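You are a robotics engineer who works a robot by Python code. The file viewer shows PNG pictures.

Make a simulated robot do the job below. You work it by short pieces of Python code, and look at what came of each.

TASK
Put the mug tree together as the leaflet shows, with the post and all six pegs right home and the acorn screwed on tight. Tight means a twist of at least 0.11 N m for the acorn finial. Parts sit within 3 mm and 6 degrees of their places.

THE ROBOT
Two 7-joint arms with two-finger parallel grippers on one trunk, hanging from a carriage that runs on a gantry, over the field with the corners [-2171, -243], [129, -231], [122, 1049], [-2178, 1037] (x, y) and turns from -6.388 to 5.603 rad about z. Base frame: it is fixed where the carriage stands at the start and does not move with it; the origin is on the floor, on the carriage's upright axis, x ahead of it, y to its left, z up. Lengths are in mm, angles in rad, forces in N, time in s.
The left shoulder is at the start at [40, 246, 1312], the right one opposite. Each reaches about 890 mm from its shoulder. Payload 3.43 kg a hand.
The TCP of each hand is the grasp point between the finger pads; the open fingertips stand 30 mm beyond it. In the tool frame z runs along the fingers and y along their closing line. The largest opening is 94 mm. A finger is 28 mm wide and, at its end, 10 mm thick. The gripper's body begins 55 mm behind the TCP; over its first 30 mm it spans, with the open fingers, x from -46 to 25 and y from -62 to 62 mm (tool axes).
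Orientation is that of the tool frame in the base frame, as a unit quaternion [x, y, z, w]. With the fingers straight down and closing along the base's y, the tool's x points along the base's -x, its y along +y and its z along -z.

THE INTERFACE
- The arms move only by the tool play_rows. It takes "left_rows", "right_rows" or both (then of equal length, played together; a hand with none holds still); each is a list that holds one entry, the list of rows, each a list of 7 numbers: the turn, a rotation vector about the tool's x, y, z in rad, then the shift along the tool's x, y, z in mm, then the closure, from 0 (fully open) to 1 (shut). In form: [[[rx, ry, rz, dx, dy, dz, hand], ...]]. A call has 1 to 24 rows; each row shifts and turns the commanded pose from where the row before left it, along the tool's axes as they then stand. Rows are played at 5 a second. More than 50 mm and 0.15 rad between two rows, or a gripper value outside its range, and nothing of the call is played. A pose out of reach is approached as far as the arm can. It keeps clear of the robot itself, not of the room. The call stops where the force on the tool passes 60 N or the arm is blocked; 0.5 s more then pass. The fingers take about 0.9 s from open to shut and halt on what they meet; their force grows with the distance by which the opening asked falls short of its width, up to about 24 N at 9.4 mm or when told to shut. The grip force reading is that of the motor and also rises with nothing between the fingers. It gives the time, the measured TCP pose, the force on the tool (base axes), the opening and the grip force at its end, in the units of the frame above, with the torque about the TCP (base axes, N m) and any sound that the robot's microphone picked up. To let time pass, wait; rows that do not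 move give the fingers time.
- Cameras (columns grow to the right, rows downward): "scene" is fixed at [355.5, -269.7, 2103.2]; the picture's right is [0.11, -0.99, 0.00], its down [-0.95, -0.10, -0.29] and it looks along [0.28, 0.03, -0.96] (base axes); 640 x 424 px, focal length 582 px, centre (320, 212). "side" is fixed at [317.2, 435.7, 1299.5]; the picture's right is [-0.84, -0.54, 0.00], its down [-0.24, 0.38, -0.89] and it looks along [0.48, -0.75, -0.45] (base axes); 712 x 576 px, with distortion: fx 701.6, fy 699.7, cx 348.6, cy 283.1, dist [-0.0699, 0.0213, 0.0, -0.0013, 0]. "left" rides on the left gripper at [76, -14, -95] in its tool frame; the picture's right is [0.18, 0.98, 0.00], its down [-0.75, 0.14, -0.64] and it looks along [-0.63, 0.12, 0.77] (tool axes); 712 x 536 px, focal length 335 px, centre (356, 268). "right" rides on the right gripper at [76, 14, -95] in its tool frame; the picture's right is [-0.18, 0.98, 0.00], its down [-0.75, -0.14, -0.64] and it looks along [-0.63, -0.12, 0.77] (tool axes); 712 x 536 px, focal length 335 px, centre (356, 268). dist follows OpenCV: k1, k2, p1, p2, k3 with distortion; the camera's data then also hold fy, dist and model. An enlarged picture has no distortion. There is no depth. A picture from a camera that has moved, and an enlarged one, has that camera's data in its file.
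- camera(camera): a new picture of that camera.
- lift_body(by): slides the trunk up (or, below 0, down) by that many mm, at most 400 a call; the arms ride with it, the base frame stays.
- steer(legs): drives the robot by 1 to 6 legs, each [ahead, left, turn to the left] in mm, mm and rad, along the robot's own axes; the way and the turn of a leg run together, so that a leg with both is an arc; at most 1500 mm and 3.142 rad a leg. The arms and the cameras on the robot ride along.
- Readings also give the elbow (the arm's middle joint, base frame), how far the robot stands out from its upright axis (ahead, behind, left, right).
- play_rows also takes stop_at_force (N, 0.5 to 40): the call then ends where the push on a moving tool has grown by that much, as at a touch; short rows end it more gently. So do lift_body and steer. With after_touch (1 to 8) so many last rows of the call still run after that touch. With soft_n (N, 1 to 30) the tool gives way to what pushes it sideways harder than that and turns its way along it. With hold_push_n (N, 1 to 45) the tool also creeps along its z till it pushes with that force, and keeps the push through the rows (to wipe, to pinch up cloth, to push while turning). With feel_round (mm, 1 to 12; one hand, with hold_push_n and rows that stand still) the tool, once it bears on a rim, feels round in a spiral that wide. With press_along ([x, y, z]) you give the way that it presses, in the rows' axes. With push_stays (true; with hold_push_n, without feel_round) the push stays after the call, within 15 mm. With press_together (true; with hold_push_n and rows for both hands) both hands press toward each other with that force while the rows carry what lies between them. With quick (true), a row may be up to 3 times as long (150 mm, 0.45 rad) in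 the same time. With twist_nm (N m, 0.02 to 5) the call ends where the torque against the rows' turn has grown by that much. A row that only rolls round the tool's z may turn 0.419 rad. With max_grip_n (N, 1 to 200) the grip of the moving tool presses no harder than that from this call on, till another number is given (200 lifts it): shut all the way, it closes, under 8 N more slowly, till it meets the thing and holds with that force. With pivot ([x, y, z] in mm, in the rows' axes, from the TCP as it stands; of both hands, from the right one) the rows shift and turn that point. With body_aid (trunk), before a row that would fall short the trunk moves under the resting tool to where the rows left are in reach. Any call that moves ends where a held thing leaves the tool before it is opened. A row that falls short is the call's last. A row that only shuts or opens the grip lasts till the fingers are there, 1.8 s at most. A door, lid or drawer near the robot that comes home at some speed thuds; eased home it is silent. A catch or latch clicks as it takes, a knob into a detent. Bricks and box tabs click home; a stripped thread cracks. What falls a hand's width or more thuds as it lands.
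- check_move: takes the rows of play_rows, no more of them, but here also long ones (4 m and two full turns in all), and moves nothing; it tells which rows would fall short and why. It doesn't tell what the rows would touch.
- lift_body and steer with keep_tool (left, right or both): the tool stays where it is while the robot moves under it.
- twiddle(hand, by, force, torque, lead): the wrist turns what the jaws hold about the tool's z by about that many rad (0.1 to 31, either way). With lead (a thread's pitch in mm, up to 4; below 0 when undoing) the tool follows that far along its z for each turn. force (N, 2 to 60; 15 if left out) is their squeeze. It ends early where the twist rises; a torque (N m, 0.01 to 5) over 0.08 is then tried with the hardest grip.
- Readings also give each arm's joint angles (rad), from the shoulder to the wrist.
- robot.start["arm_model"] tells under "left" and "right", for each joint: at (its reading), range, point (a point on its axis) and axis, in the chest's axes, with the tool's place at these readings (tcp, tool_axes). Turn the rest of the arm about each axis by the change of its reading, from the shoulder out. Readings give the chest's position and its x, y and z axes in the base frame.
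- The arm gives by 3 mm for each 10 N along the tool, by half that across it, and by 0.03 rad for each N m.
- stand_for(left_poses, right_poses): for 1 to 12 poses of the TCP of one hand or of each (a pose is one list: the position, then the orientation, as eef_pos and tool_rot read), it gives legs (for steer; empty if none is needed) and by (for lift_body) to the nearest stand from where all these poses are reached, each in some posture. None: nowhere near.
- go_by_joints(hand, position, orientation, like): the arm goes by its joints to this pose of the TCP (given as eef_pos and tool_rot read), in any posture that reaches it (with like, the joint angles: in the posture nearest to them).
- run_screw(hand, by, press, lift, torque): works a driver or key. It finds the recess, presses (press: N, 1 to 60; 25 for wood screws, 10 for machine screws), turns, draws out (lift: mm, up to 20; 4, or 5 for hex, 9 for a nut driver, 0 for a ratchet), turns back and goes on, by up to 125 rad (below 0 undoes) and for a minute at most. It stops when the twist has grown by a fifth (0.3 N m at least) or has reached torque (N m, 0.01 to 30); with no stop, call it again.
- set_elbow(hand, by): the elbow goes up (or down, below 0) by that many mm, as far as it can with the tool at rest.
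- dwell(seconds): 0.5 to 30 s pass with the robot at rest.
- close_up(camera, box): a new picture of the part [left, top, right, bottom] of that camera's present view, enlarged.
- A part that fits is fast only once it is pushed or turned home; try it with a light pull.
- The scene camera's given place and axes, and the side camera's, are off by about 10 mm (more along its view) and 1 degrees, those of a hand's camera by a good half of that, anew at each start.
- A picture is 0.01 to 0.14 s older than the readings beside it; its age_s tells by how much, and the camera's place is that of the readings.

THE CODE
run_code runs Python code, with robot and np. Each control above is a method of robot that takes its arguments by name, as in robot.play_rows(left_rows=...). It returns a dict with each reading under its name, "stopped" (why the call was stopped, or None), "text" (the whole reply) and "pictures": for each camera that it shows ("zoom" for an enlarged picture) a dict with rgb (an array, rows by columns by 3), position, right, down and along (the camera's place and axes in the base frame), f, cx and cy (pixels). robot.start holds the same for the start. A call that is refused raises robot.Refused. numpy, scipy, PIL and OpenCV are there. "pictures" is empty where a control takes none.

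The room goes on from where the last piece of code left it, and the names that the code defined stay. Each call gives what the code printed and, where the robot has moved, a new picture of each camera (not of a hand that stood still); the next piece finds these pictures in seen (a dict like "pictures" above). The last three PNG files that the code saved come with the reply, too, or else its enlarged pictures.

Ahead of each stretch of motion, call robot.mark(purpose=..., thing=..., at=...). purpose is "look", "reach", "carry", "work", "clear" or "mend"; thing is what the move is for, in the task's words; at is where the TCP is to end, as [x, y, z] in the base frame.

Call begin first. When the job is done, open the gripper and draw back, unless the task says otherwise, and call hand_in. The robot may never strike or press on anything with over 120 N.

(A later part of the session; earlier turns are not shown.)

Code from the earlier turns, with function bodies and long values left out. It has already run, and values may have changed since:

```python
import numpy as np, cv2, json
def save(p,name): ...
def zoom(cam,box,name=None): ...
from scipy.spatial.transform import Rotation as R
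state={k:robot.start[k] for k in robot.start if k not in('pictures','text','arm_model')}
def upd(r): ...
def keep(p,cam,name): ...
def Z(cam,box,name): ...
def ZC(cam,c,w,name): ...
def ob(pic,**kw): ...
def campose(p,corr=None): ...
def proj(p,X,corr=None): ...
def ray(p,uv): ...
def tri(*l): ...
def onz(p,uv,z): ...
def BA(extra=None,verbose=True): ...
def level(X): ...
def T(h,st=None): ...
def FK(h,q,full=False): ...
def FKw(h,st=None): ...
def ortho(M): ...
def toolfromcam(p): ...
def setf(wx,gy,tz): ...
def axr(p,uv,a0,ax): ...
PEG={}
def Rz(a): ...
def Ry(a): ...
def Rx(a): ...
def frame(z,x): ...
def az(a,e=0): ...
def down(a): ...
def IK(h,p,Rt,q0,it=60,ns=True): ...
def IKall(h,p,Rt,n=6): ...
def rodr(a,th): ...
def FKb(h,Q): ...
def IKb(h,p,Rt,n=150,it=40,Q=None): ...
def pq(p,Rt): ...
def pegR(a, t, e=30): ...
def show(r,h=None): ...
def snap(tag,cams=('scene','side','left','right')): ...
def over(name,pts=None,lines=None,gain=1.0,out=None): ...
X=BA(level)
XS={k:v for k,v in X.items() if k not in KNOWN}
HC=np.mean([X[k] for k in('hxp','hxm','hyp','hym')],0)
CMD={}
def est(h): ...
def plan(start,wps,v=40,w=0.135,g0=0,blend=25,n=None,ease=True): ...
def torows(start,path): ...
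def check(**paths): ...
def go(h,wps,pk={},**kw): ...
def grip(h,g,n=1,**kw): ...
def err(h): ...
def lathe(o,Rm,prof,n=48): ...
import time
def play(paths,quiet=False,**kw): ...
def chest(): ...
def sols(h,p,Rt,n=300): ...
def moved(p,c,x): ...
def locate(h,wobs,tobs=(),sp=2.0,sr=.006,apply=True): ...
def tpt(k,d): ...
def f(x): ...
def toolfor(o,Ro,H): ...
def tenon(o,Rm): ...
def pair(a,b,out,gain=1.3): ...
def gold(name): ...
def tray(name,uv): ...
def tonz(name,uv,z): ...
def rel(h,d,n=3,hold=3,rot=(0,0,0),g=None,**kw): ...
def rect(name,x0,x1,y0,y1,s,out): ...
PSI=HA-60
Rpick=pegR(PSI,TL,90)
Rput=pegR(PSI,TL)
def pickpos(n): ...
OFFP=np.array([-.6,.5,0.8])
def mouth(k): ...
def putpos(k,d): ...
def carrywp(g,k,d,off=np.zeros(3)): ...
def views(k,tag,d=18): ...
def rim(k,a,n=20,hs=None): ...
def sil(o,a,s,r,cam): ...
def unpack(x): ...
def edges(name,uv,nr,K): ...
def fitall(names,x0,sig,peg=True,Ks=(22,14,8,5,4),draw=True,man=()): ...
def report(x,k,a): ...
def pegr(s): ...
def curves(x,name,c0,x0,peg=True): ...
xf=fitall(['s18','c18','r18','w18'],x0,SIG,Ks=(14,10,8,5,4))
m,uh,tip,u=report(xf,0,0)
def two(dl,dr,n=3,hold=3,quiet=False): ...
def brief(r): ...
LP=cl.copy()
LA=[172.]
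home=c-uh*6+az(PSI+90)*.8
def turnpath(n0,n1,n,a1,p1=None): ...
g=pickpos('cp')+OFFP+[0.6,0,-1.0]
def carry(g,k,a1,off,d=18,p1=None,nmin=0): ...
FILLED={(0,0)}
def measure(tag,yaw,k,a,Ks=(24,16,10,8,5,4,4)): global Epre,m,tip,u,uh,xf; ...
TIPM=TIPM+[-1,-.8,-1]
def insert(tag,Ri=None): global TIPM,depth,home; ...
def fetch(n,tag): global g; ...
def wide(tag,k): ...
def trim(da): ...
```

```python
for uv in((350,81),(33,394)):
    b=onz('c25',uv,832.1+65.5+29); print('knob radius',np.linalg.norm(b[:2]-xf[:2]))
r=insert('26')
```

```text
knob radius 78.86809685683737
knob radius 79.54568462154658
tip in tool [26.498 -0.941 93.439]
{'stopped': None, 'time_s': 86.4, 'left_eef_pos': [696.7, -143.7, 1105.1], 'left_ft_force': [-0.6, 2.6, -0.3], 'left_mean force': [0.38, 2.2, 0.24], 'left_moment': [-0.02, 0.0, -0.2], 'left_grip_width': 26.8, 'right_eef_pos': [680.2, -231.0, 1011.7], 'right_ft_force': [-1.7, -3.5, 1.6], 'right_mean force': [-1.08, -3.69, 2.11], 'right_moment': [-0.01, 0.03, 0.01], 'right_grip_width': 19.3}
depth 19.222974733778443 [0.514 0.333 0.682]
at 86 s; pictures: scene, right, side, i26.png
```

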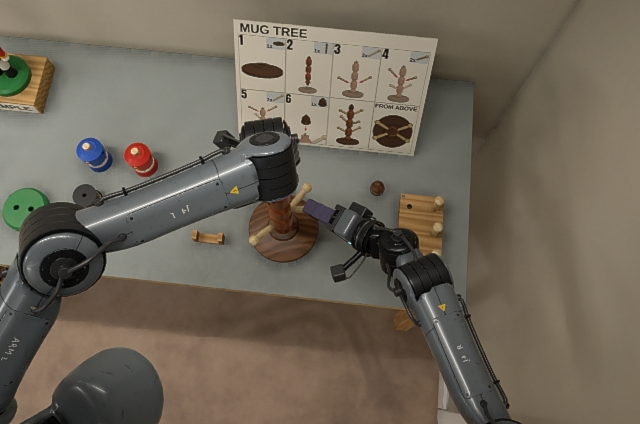

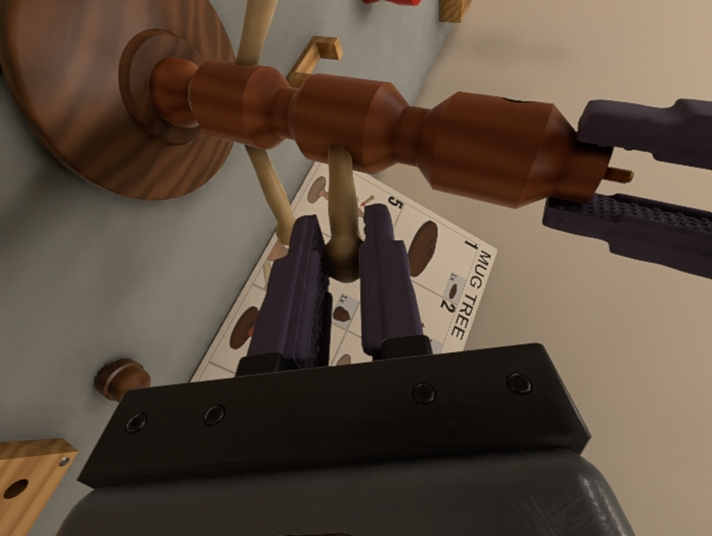

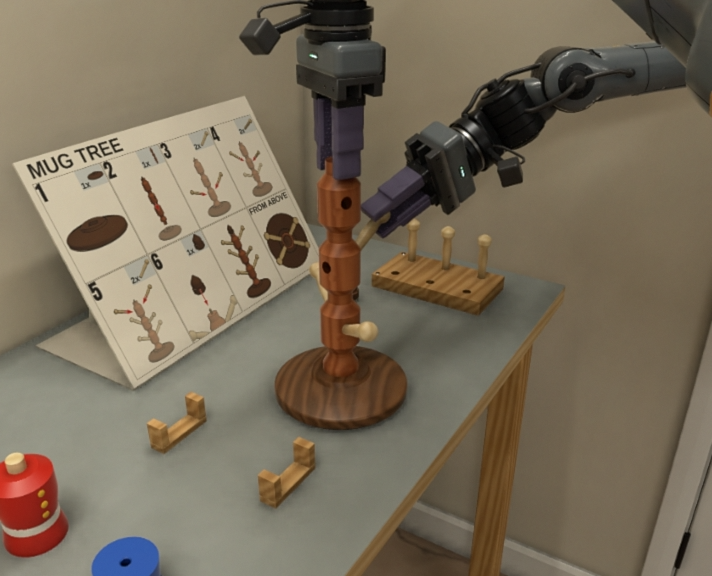

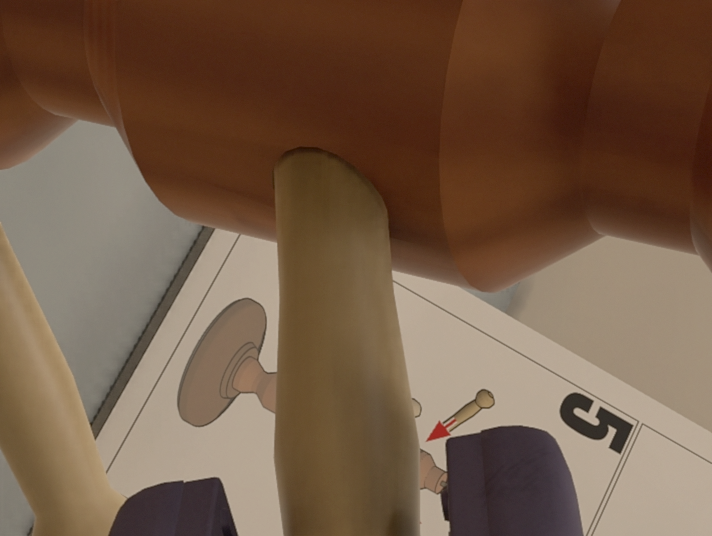

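```python
FILLED.add((1,120))
fetch('mm','27')
carry(g,1,-129.7,[-.8,0,1.0],nmin=17)
views(1,'27'); wide('27',1)
measure('27',PSI-300,1,-60)
```

```text
right pos [ 648.026 -479.81   893.611] vs cmd [-0.388  0.801 -2.284] [-0.019 -0.125  0.14 ]
ball pixel wanted [347.851 435.492]
{'stopped': None, 'time_s': 91.8, 'left_eef_pos': [696.5, -143.8, 1105.1], 'left_ft_force': [-0.2, 0.3, 0.4], 'left_mean force': [0.0, 0.44, 0.39], 'left_moment': [-0.02, 0.0, -0.13], 'left_grip_width': 26.8, 'right_eef_pos': [647.4, -481.0, 894.2], 'right_ft_force': [0.5, -0.6, 0.1], 'right_mean force': [-0.2, 0.23, 0.11], 'right_moment': [0.01, -0.03, 0.02], 'right_grip_width': 19.5}
17 every row is in reach
{'stopped': None, 'time_s': 95.6, 'left_eef_pos': [696.9, -143.6, 1105.0], 'left_ft_force': [-0.5, 1.0, 2.2], 'left_moment': [0.03, -0.05, 0.19], 'left_grip_width': 27.1, 'right_eef_pos': [674.7, -260.8, 1028.2], 'right_ft_force': [-1.0, -0.5, -0.4], 'right_moment': [0.03, 0.02, 0.02], 'right_grip_width': 19.5}
right pos [ 674.857 -260.548 1028.284] vs cmd [-0.673  1.334 -1.178] [ 0.017 -0.13  -0.133]
left pos [ 696.782 -144.053 1105.091] vs cmd [ 1.225  0.438 -0.295] [0.317 0.15  0.242]
n 343 med 0.503614026238187
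post [ 694.652 -143.181] [0.031 0.407] -396.2027973563784 dz -0.3621933996866871 | hand [-1.831 -2.046 -0.101] [ 0.061  0.115 -0.425]
tip: out 16.7544286921193 side -1.2390282383056883 up -0.8810582897412665 | angle side 0.0647641671828497 up -0.27545710464232487
[-0.305  0.002  0.235  0.784]
at 96 s; pictures: scene, right, left, side, s27.png, c27.png, r27.png
```

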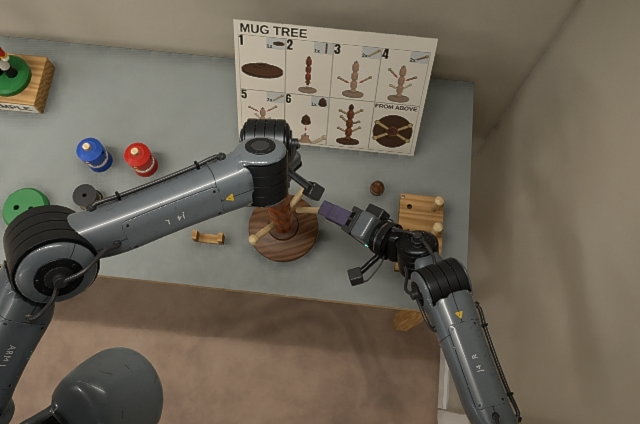

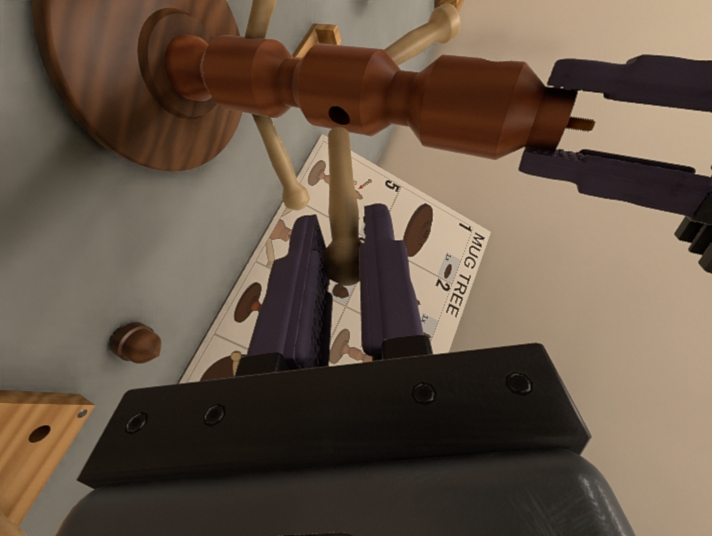

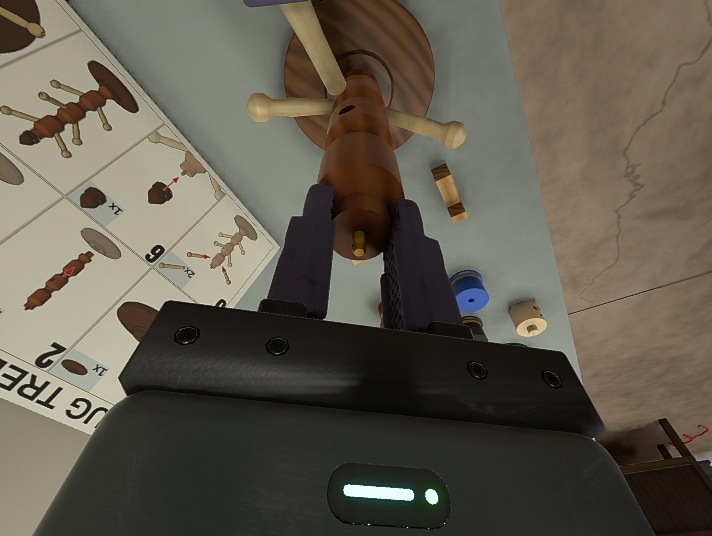

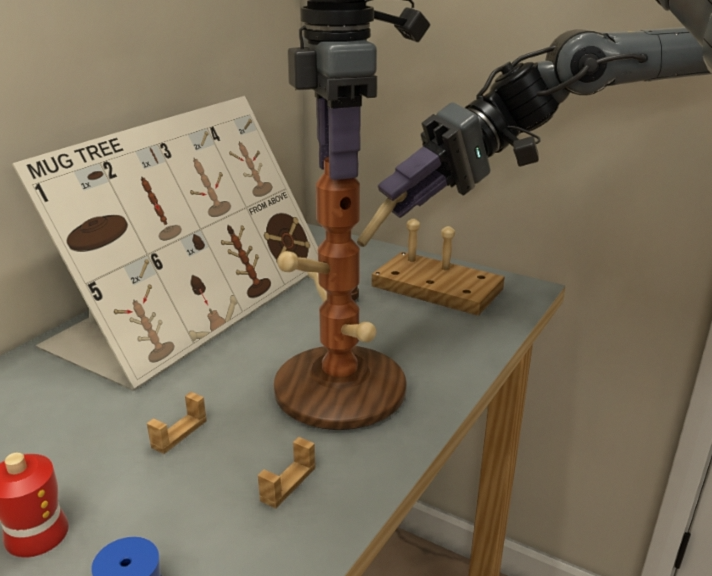

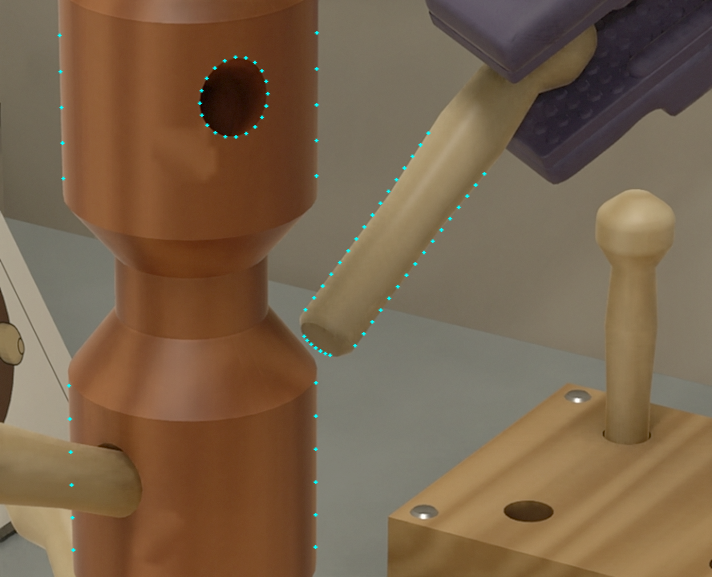

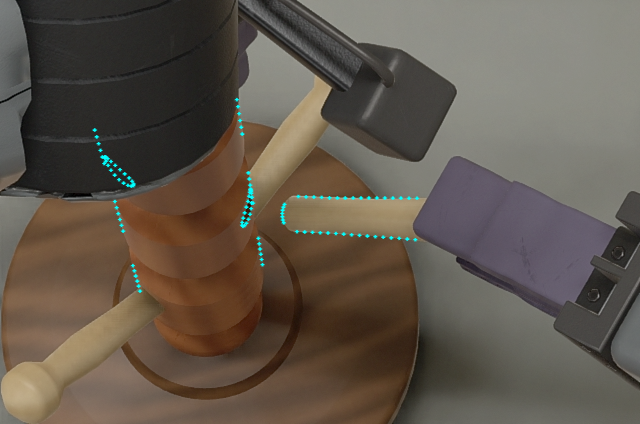

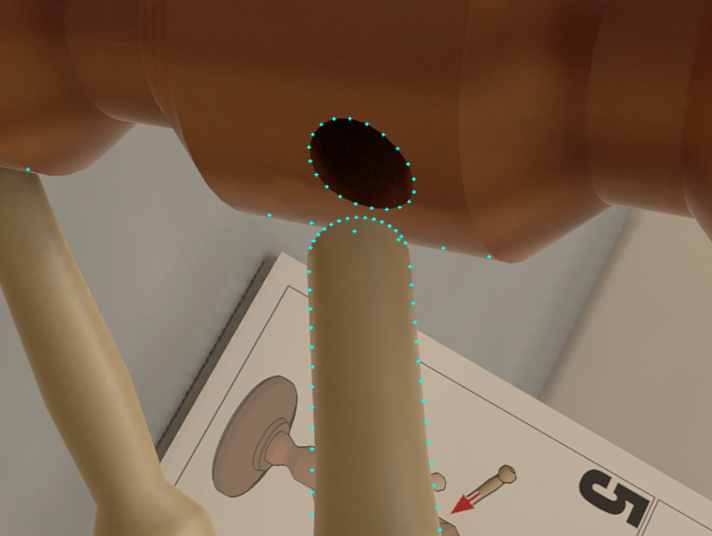

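```python
r=insert('28')
```

```text
tip in tool [25.791 -0.095 92.85 ]
{'stopped': None, 'time_s': 98.6, 'left_eef_pos': [697.1, -143.7, 1105.1], 'left_ft_force': [-1.2, 2.5, -0.8], 'left_mean force': [0.02, 2.49, 0.35], 'left_moment': [0.06, 0.03, 0.16], 'left_grip_width': 27.1, 'right_eef_pos': [681.4, -229.0, 1011.1], 'right_ft_force': [-0.5, -3.2, 2.1], 'right_mean force': [-0.87, -3.88, 2.45], 'right_moment': [0.04, 0.0, 0.0], 'right_grip_width': 19.5}
depth 19.500166043792273 [2.135 0.182 0.697]
at 99 s; pictures: scene, right, side, i28.png
```

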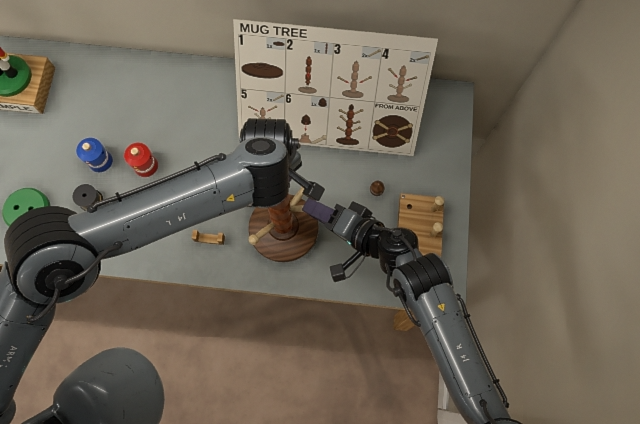

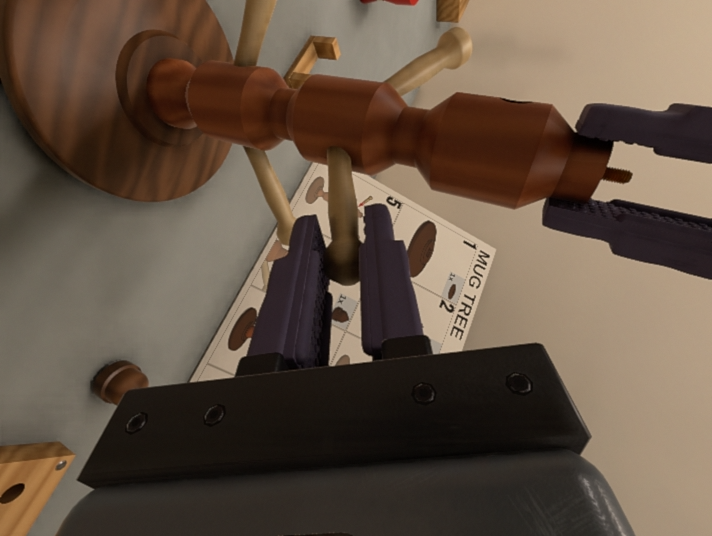

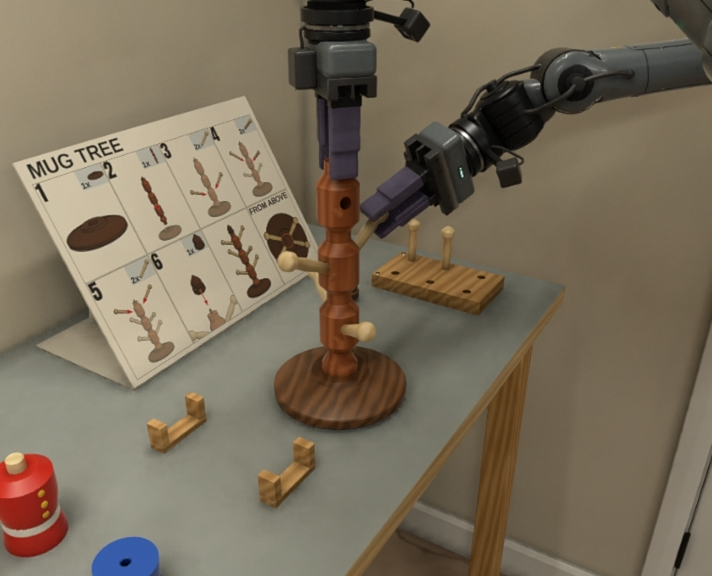

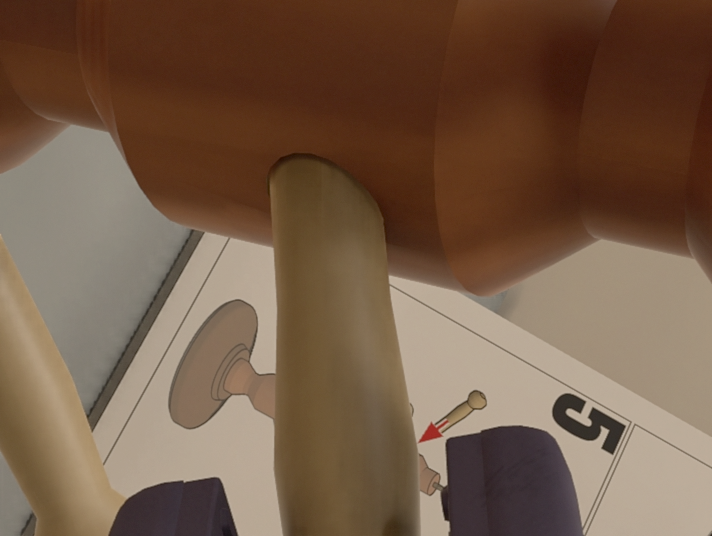

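```python
FILLED.add((1,-60))
OFFP=OFFP+[0.2,-.4,.6]
fetch('cm','29')
carry(g,2,0.7,[-.3,0,1.5],nmin=15)
print(state['right_elbow'],state['right_joint angles'])
views(2,'29'); wide('29',2)
measure('29',PSI-180,2,180)
```

```text
right pos [ 707.998 -480.283  894.023] vs cmd [-0.747  0.71  -2.472] [0.186 0.094 0.063]
ball pixel wanted [356.748 434.396]
{'stopped': None, 'time_s': 104.2, 'left_eef_pos': [697.0, -143.7, 1105.1], 'left_ft_force': [0.7, 1.1, 0.4], 'left_mean force': [-0.26, 0.81, 0.19], 'left_moment': [0.04, 0.0, 0.14], 'left_grip_width': 27.1, 'right_eef_pos': [708.8, -480.1, 894.1], 'right_ft_force': [0.9, 0.2, 0.7], 'right_mean force': [0.17, 0.01, 0.23], 'right_moment': [0.0, 0.02, -0.01], 'right_grip_width': 19.5}
15 every row is in reach
{'stopped': None, 'time_s': 107.6, 'left_eef_pos': [694.8, -144.0, 1105.8], 'left_ft_force': [-0.3, -0.2, 2.8], 'left_moment': [0.02, 0.01, -0.38], 'left_grip_width': 27.0, 'right_eef_pos': [675.3, -259.9, 1104.5], 'right_ft_force': [0.6, 0.1, -0.5], 'right_moment': [0.01, 0.02, 0.02], 'right_grip_width': 19.5}
right pos [ 675.606 -259.952 1104.087] vs cmd [-0.423  1.93  -1.275] [ 0.147 -0.175  0.046]
left pos [ 695.121 -143.424 1105.39 ] vs cmd [-0.437  1.067  0.004] [ 0.035  0.169 -0.617]
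[272.5, -545.9, 1232.3] [1.567, 0.934, -1.557, 1.663, -0.569, 0.49, 2.66]
n 333 med 0.5029131361249172
post [ 694.255 -142.574] [0.25  0.018] -277.1773890381121 dz -0.5366444753734791 | hand [-1.559 -1.903  1.496] [-0.209  0.037 -0.304]
tip: out 16.835426697942488 side 1.14669468528183 up 1.1623388249557638 | angle side 1.137805451206418 up 0.05148685257450848
[-0.43  -0.231  0.206  0.922]
at 108 s; pictures: scene, right, left, side, s29.png, c29.png, r29.png
```

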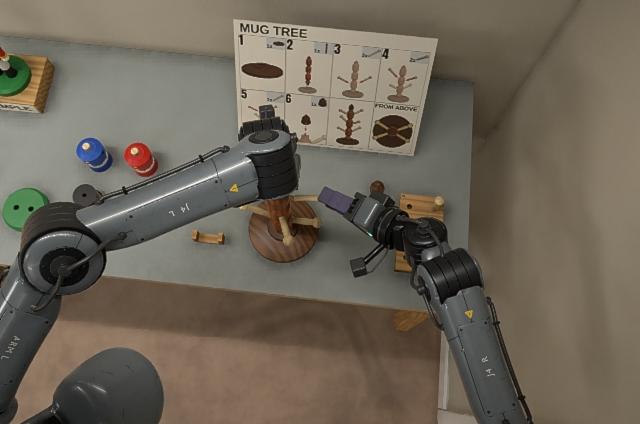

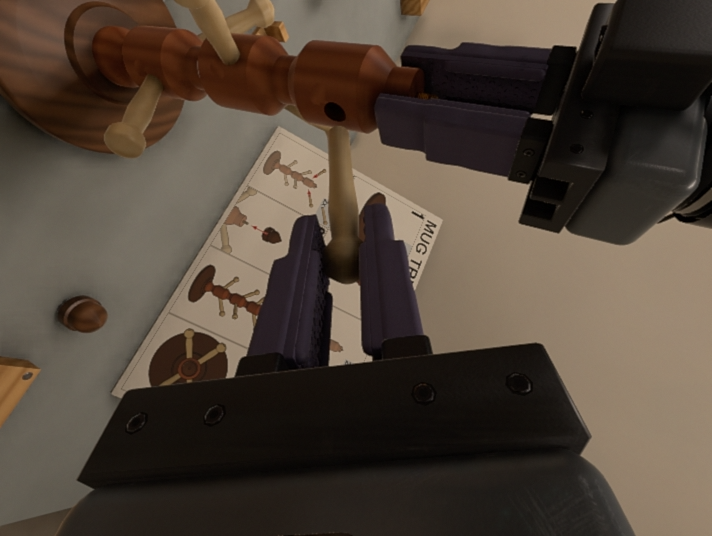

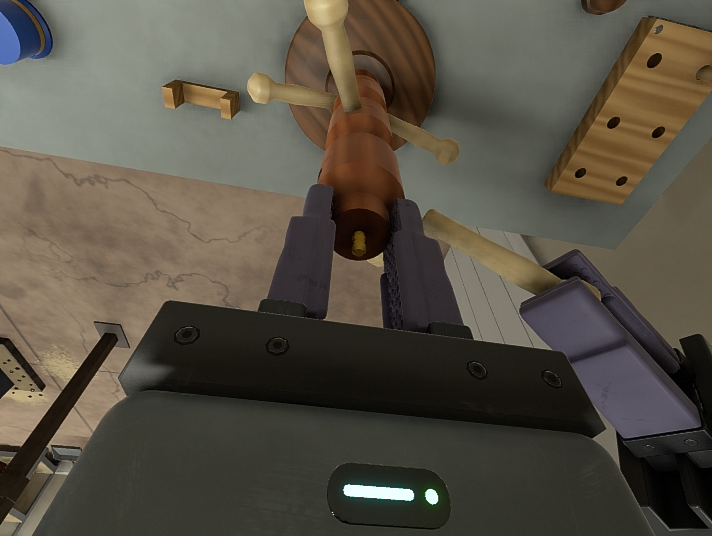

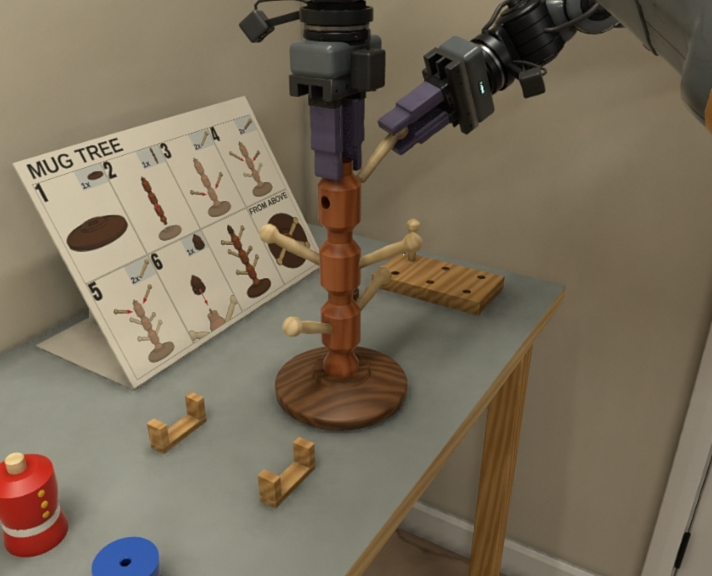

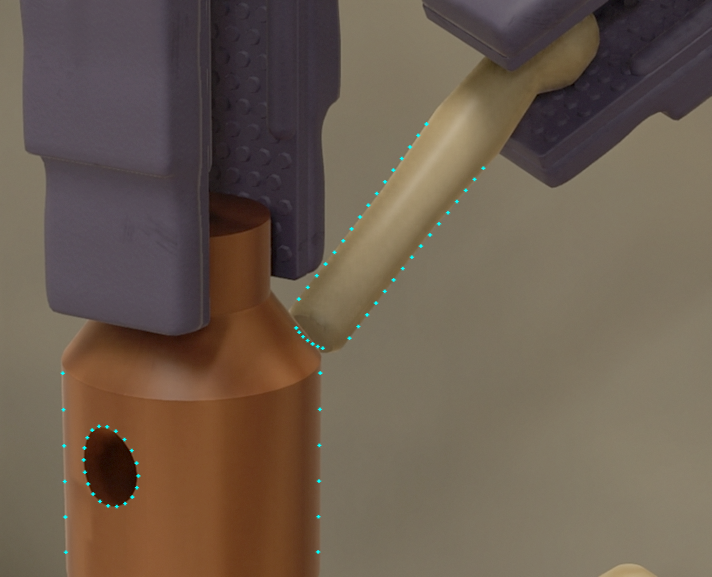

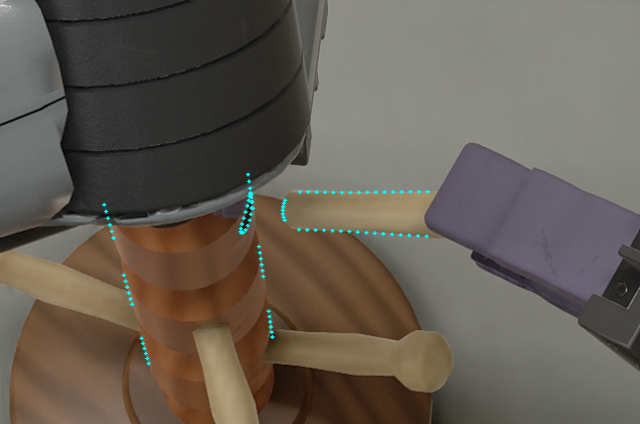

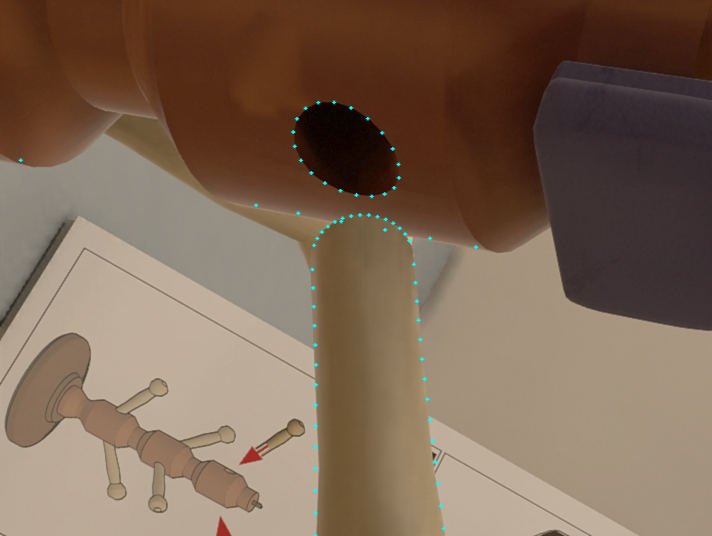

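```python
b=CMD['right'][0]+(m-tip)
ck=check(right=[(b,Rput,1.),(b-23*uh,Rput,1.),(b-23*uh,Rput,.57)]); print(ck)
if 'fall short' not in ck: r=insert('30')
```

```text
every row is in reach
tip in tool [25.957 -0.562 92.727]
{'stopped': None, 'time_s': 110.6, 'left_eef_pos': [695.1, -143.8, 1105.8], 'left_ft_force': [-0.3, 2.6, 2.3], 'left_mean force': [-0.36, 2.33, 2.57], 'left_moment': [-0.06, 0.03, -0.3], 'left_grip_width': 27.0, 'right_eef_pos': [680.5, -230.2, 1084.7], 'right_ft_force': [-0.3, -3.4, 2.4], 'right_mean force': [-0.75, -3.95, 2.87], 'right_moment': [0.06, -0.01, 0.0], 'right_grip_width': 19.7}
depth 19.085374371682555 [ 2.52  -0.267  0.084]
at 111 s; pictures: scene, right, side, i30.png
```

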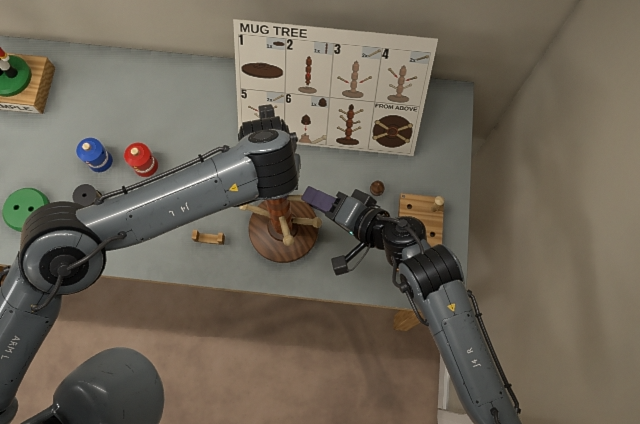

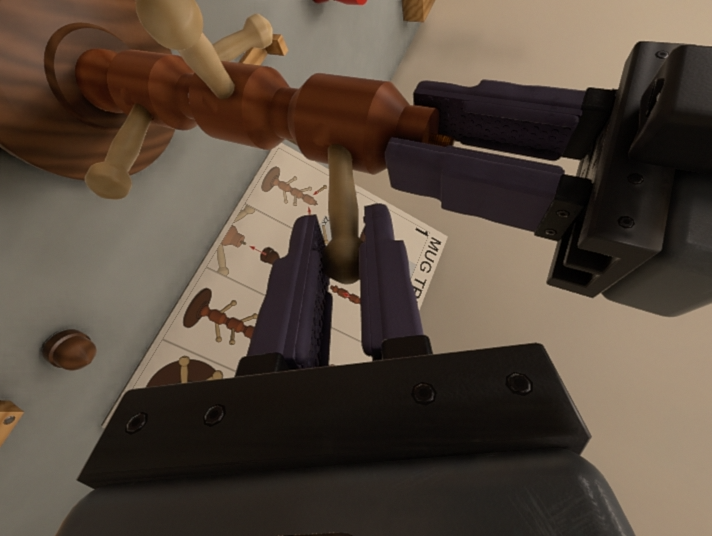

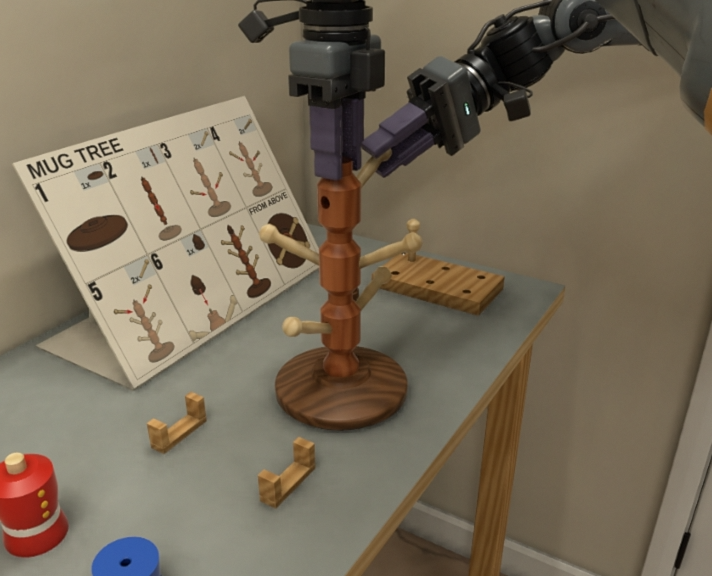

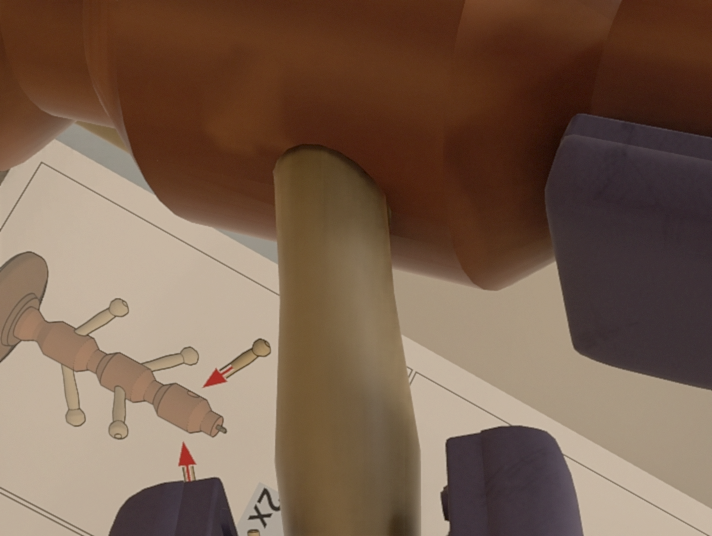

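```python
FILLED.add((2,180))
fetch('pm','31')
pa=plan(CMD['right'],carrywp(g,2,18,np.array([-1,0,.8])),g0=1,v=25,w=.125,blend=20,n=18)
tp=np.array([p+Rm@TIPM for p,Rm,_ in pa]); rr=np.linalg.norm(tp[:,:2]-HC[:2],axis=1); print(np.c_[rr,tp[:,2]].round()[-8:])
assert tp[rr<115,2].min()>1030
carry(g,2,181.0,[-1,0,.8],nmin=18,p1=LP+[0,0,.9])
views(2,'31'); wide('31',2)
measure('31',PSI,2,0)
```

```text
right pos [ 770.108 -480.944  895.816] vs cmd [ 1.094  0.032 -0.679] [-0.039 -0.291  0.025]
ball pixel wanted [355.917 413.15 ]
{'stopped': None, 'time_s': 116.6, 'left_eef_pos': [694.9, -144.0, 1105.8], 'left_ft_force': [-0.6, 0.9, 3.8], 'left_mean force': [-0.43, 0.37, 3.1], 'left_moment': [0.02, -0.01, -0.18], 'left_grip_width': 27.0, 'right_eef_pos': [769.5, -481.1, 896.1], 'right_ft_force': [-0.3, -0.3, -0.4], 'right_mean force': [-0.02, -0.11, -0.1], 'right_moment': [0.03, -0.02, -0.02], 'right_grip_width': 19.7}
[[ 158.  976.]
 [ 137.  994.]
 [ 116. 1012.]
 [  95. 1031.]
 [  76. 1050.]
 [  57. 1063.]
 [  43. 1060.]
 [  36. 1056.]]
18 every row is in reach
{'stopped': None, 'time_s': 120.6, 'left_eef_pos': [695.7, -142.8, 1104.8], 'left_ft_force': [0.0, -0.2, -1.3], 'left_moment': [-0.05, 0.0, -0.17], 'left_grip_width': 27.1, 'right_eef_pos': [676.0, -261.7, 1102.9], 'right_ft_force': [-0.1, 0.8, -0.7], 'right_moment': [-0.01, 0.0, 0.0], 'right_grip_width': 19.7}
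right pos [ 675.983 -260.833 1102.888] vs cmd [ 0.654  1.048 -1.774] [ 0.069 -0.019 -0.239]
left pos [ 695.658 -143.45  1105.342] vs cmd [ 0.1    1.041 -0.944] [ 0.02   0.201 -0.571]
n 302 med 0.49110709033607813
post [ 695.62  -142.378] [0.378 0.061] -99.67447614026962 dz -0.29480735277829356 | hand [-1.731 -3.559  0.748] [-0.009 -0.037 -0.094]
tip: out 14.635545189640784 side 0.08417127694658369 up -0.33311103051405866 | angle side 3.084463517402807 up -0.15100520465423936
[-0.601 -0.236  0.325  0.963]
at 121 s; pictures: scene, right, left, side, s31.png, c31.png, r31.png
```

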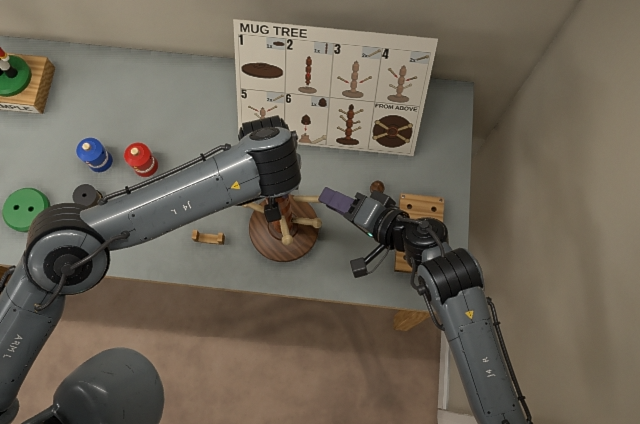

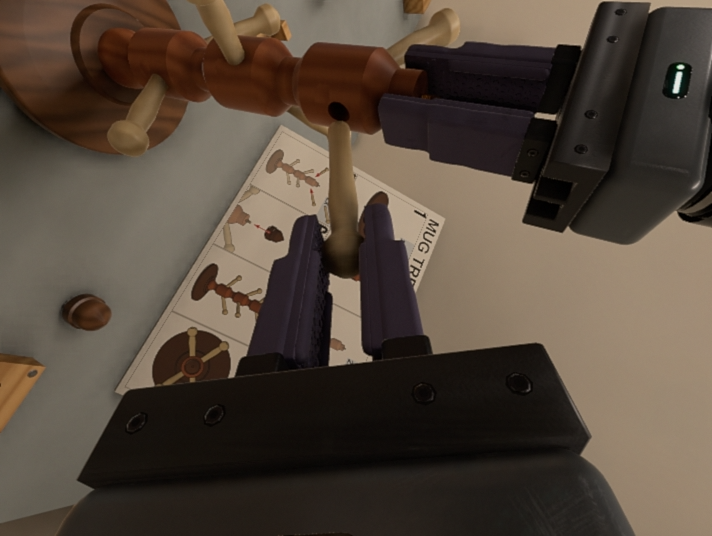

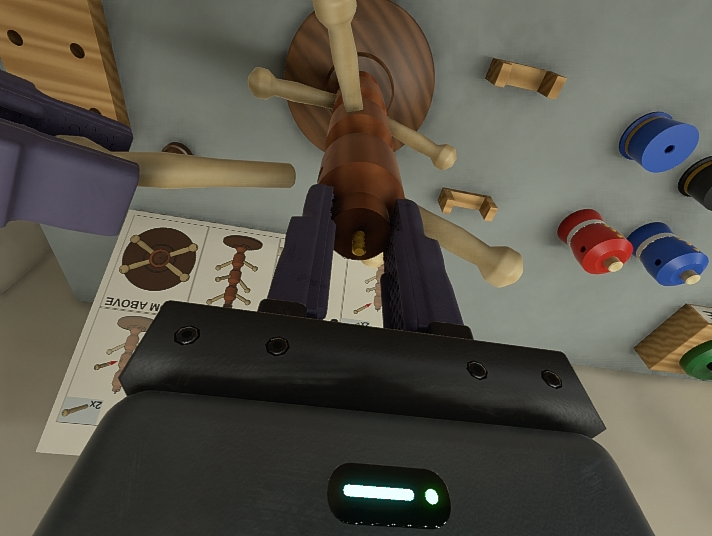

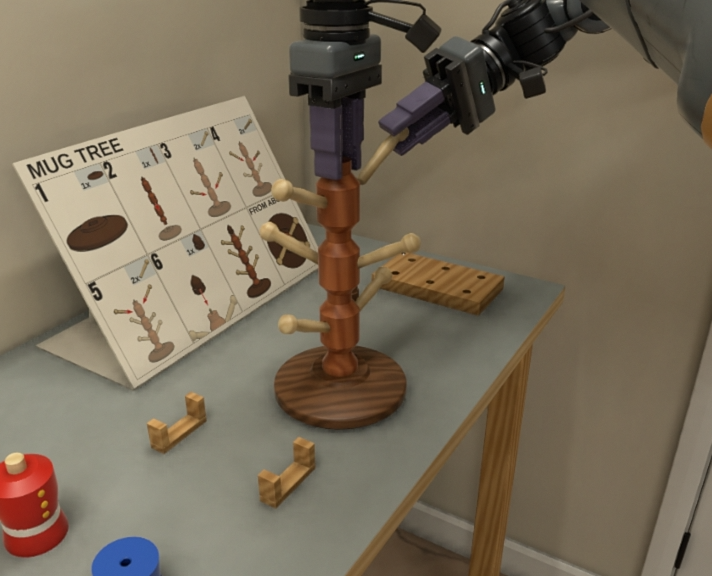

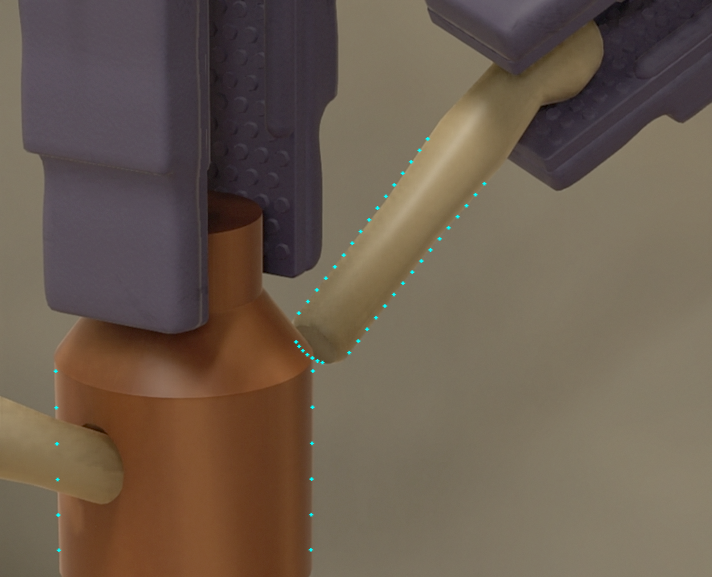

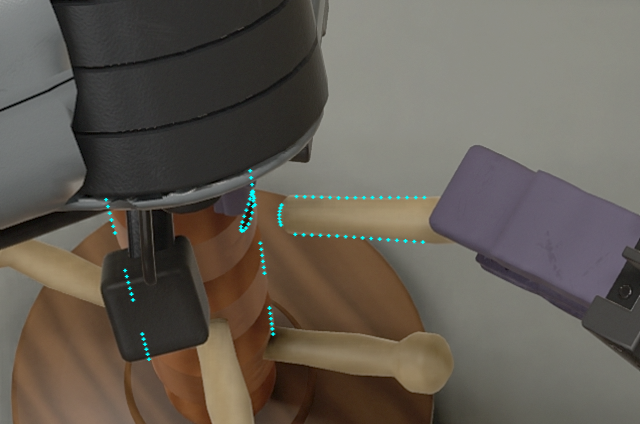

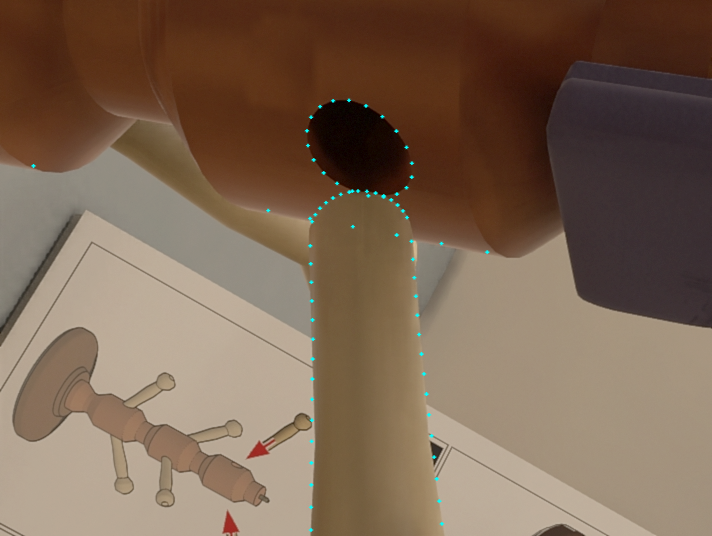

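```python
r=insert('32',Rz(-3.2)@Rput)
```

```text
tip in tool [28.551  0.818 95.244]
{'stopped': None, 'time_s': 123.5, 'left_eef_pos': [695.9, -142.7, 1104.7], 'left_ft_force': [0.3, 3.0, 0.4], 'left_mean force': [0.06, 2.36, -0.31], 'left_moment': [-0.04, 0.01, -0.1], 'left_grip_width': 27.1, 'right_eef_pos': [675.8, -231.6, 1087.6], 'right_ft_force': [-0.7, -3.8, 2.2], 'right_mean force': [-1.13, -3.52, 2.82], 'right_moment': [0.11, -0.06, -0.01], 'right_grip_width': 19.6}
depth 18.29165206234222 [-0.488  0.251  0.292]
at 124 s; pictures: scene, right, side, i32.png
```

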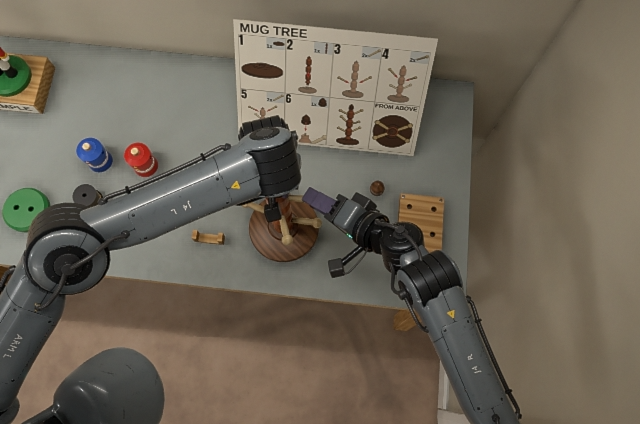

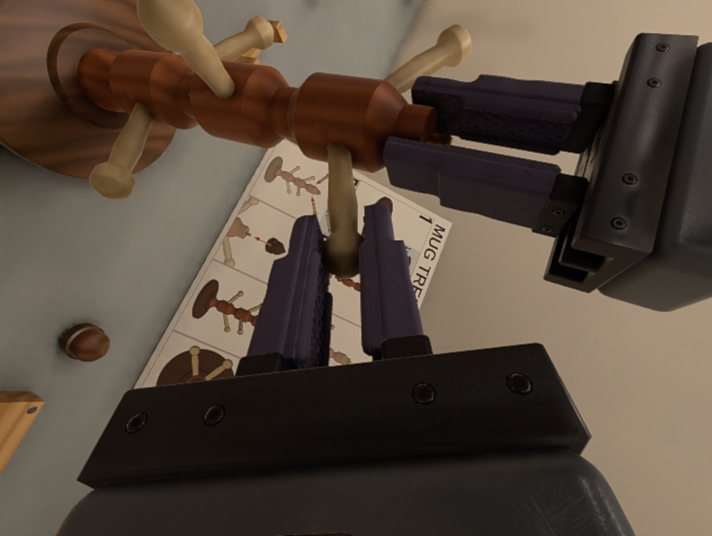

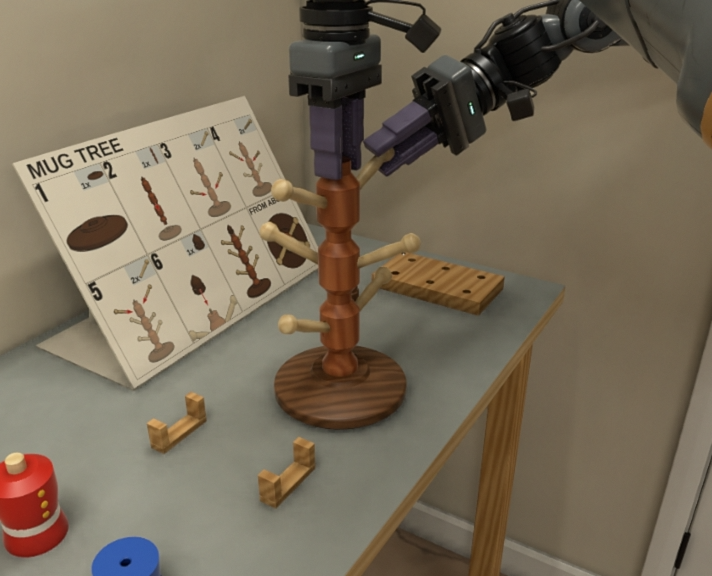

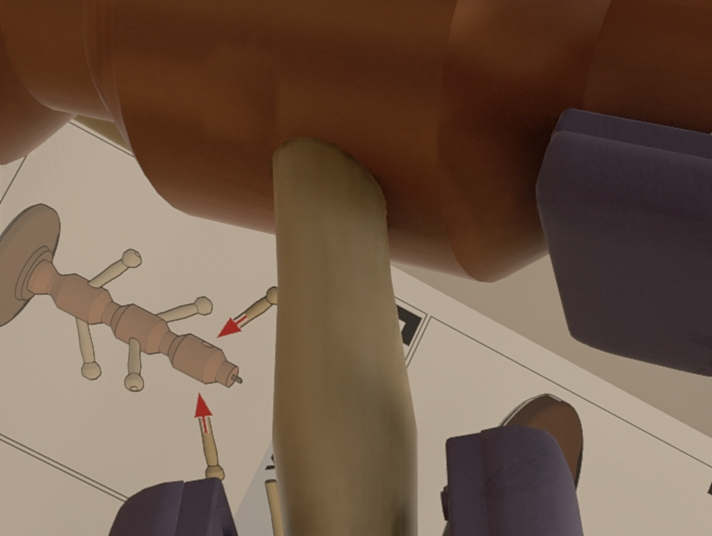

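```python
FILLED.add((2,0))
AC=X['actip'].copy(); print(AC)
for hd in(3,8,13):
    ch=np.array([125.5,0,1232.]); print(hd)
    for n,p,Rt in(('grasp',np.r_[AC[:2],832],down(180)),('up',np.r_[AC[:2],900],down(180)),('top',HC+[0,0,285],down(200)),('topu',HC+[0,0,320],down(200))):
        mm,Q=IKb('right',Rz(-hd)@(p-ch),Rz(-hd)@Rt,n=300); i=np.flatnonzero((Q[:,2]<-1.2)&(Q[:,1]<1.5)) if len(mm) else []
        print('  ',n,*((mm[i[0]].round(2),Q[i[0]].round(2),(Rz(hd)@FK('right',Q[i[0]],True)[2][3]+ch).round()) if len(i) else ['none']))
    print('   left',Rz(hd+13.2)@(LP+[0,0,45]-ch)+ch,Rz(hd+13.2)@(np.array(state['left_elbow'])-ch)+ch)
```

```text
[ 812.976 -348.545  841.136]
3
   grasp none
   up 0.11 [ 1.55  0.24 -2.46  0.36 -1.14  0.81  1.93] [ 514. -287. 1202.]
   top 0.27 [ 2.27  0.32 -2.28  1.46 -1.19  0.7   2.32] [ 448. -313. 1427.]
   topu 0.23 [ 2.32  0.29 -2.29  1.42 -1.24  0.77  2.27] [ 438. -305. 1443.]
   left [ 713.234   20.287 1150.386] [ 456.61   176.484 1366.6  ]
8
   grasp 0.33 [ 1.44  0.4  -2.21  0.41 -1.13  0.56  1.88] [ 528. -302. 1173.]
   up 0.23 [ 1.67  0.51 -2.34  0.73 -1.12  0.58  2.03] [ 524. -339. 1242.]
   top 0.25 [ 2.31  0.44 -2.31  1.57 -1.21  0.66  2.36] [ 461. -327. 1430.]
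   topu 0.21 [ 2.39  0.4  -2.35  1.54 -1.21  0.75  2.33] [ 448. -317. 1451.]
   left [ 709.23    71.435 1150.386] [ 439.968  204.671 1366.6  ]
13
   grasp 0.38 [ 1.53  0.65 -2.19  0.75 -1.08  0.43  2.01] [ 538. -348. 1202.]
   up 0.27 [ 1.68  0.71 -2.18  0.86 -1.2   0.4   2.  ] [ 532. -367. 1244.]
   top 0.2 [ 2.35  0.58 -2.31  1.66 -1.27  0.6   2.38] [ 477. -343. 1424.]
   topu 0.19 [ 2.44  0.53 -2.38  1.63 -1.26  0.7   2.35] [ 462. -332. 1449.]
   left [ 700.782  122.038 1150.386] [ 420.933  231.3   1366.6  ]
at 124 s; pictures: none, as the robot has not moved
```

```python
robot.mark(purpose='clear',thing='peg',at=(home+uh*52).tolist())
r=play({'right':[CMD['right']+(.57,)],'left':[CMD['left']+(.5,)]},quiet=True)
AG=np.r_[AC[:2],832.5]; pre=np.array([785,-348,915.])
robot.mark(purpose='reach',thing='acorn',at=AG.tolist())
pa=plan(CMD['right'],[(home+uh*55,CMD['right'][1]),(pre,Ry(-18)@down(178),.42)],g0=.57,v=25,w=.125,blend=20); n=len(pa)
pl=plan(CMD['left'],[(CMD['left'][0]+[0,0,46],CMD['left'][1])],g0=.5,n=5); pl+=[pl[-1]]*(n-5)
ck=check(right=pa,left=pl); print(n,ck); assert 'fall short' not in ck
r=play({'right':pa,'left':pl},quiet=True); brief(r); assert not r['stopped']
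r=show(robot.steer(legs=[[0,0,0.455]],keep_tool='right')); time.sleep(.4); err('right')
CMD['left']=est('left')
ZC('side',(345,270),330,'s33'); ZC('scene',(285,205),130,'c33'); snap('33',['right']); ZC('right',proj('right33',AC-[0,0,20]),200,'r33')
ACP=[(3.5,17),(15.5,17),(25,14),(42.5,1)]
over('r33',XS,lathe(np.r_[AC[:2],798.5],np.eye(3),ACP),gain=1.4)
```

```text
14 every row is in reach
{'stopped': None, 'time_s': 128.3, 'left_eef_pos': [696.1, -145.3, 1152.0], 'left_ft_force': [-0.3, 0.0, -1.5], 'left_moment': [-0.03, 0.01, -0.01], 'left_grip_width': 47.1, 'right_eef_pos': [784.0, -349.0, 913.3], 'right_ft_force': [-0.5, -0.4, 0.9], 'right_moment': [-0.01, -0.03, 0.02], 'right_grip_width': 54.5}
time_s: 132.7
left_eef_pos: [702.1, 117.3, 1152.0]
left_tool_rot: [-0.231, 0.973, 0.001, -0.001]
left_ft_force: [-0.4, 0.8, 0.5]
left_moment: [0.04, 0.01, 0.01]
left_grip_width: 47.1
left_finger_force: 0.0
left_joint angles: [2.166, -0.257, -2.328, 0.833, -1.318, 1.026, 2.805]
left_elbow: [405.5, 205.4, 1396.2]
right_eef_pos: [783.2, -353.2, 916.1]
right_tool_rot: [0.019, 0.988, 0.002, 0.156]
right_ft_force: [0.2, -0.7, 0.2]
right_moment: [0.01, 0.0, 0.0]
right_grip_width: 54.5
right_finger_force: 0.2
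right_joint angles: [1.805, 1.086, -2.121, 1.48, -0.983, -0.044, 2.231]
right_elbow: [454.4, -472.3, 1255.9]
robot x, y, heading: [128.6, -2.2, 0.217]
chest position: [126.1, 0.7, 1230.4]
right pos [ 783.196 -353.087  915.212] vs cmd [-1.804 -5.087  0.212] [-0.025  0.013 -0.228]
r33 actip [365.1 352.1]
r33 rk_pp [ 35.9 289.1]
r33 rk_ppb [ 41.7 206.6]
at 133 s; pictures: scene, right, left, side, s33.png, c33.png, r33.png
```

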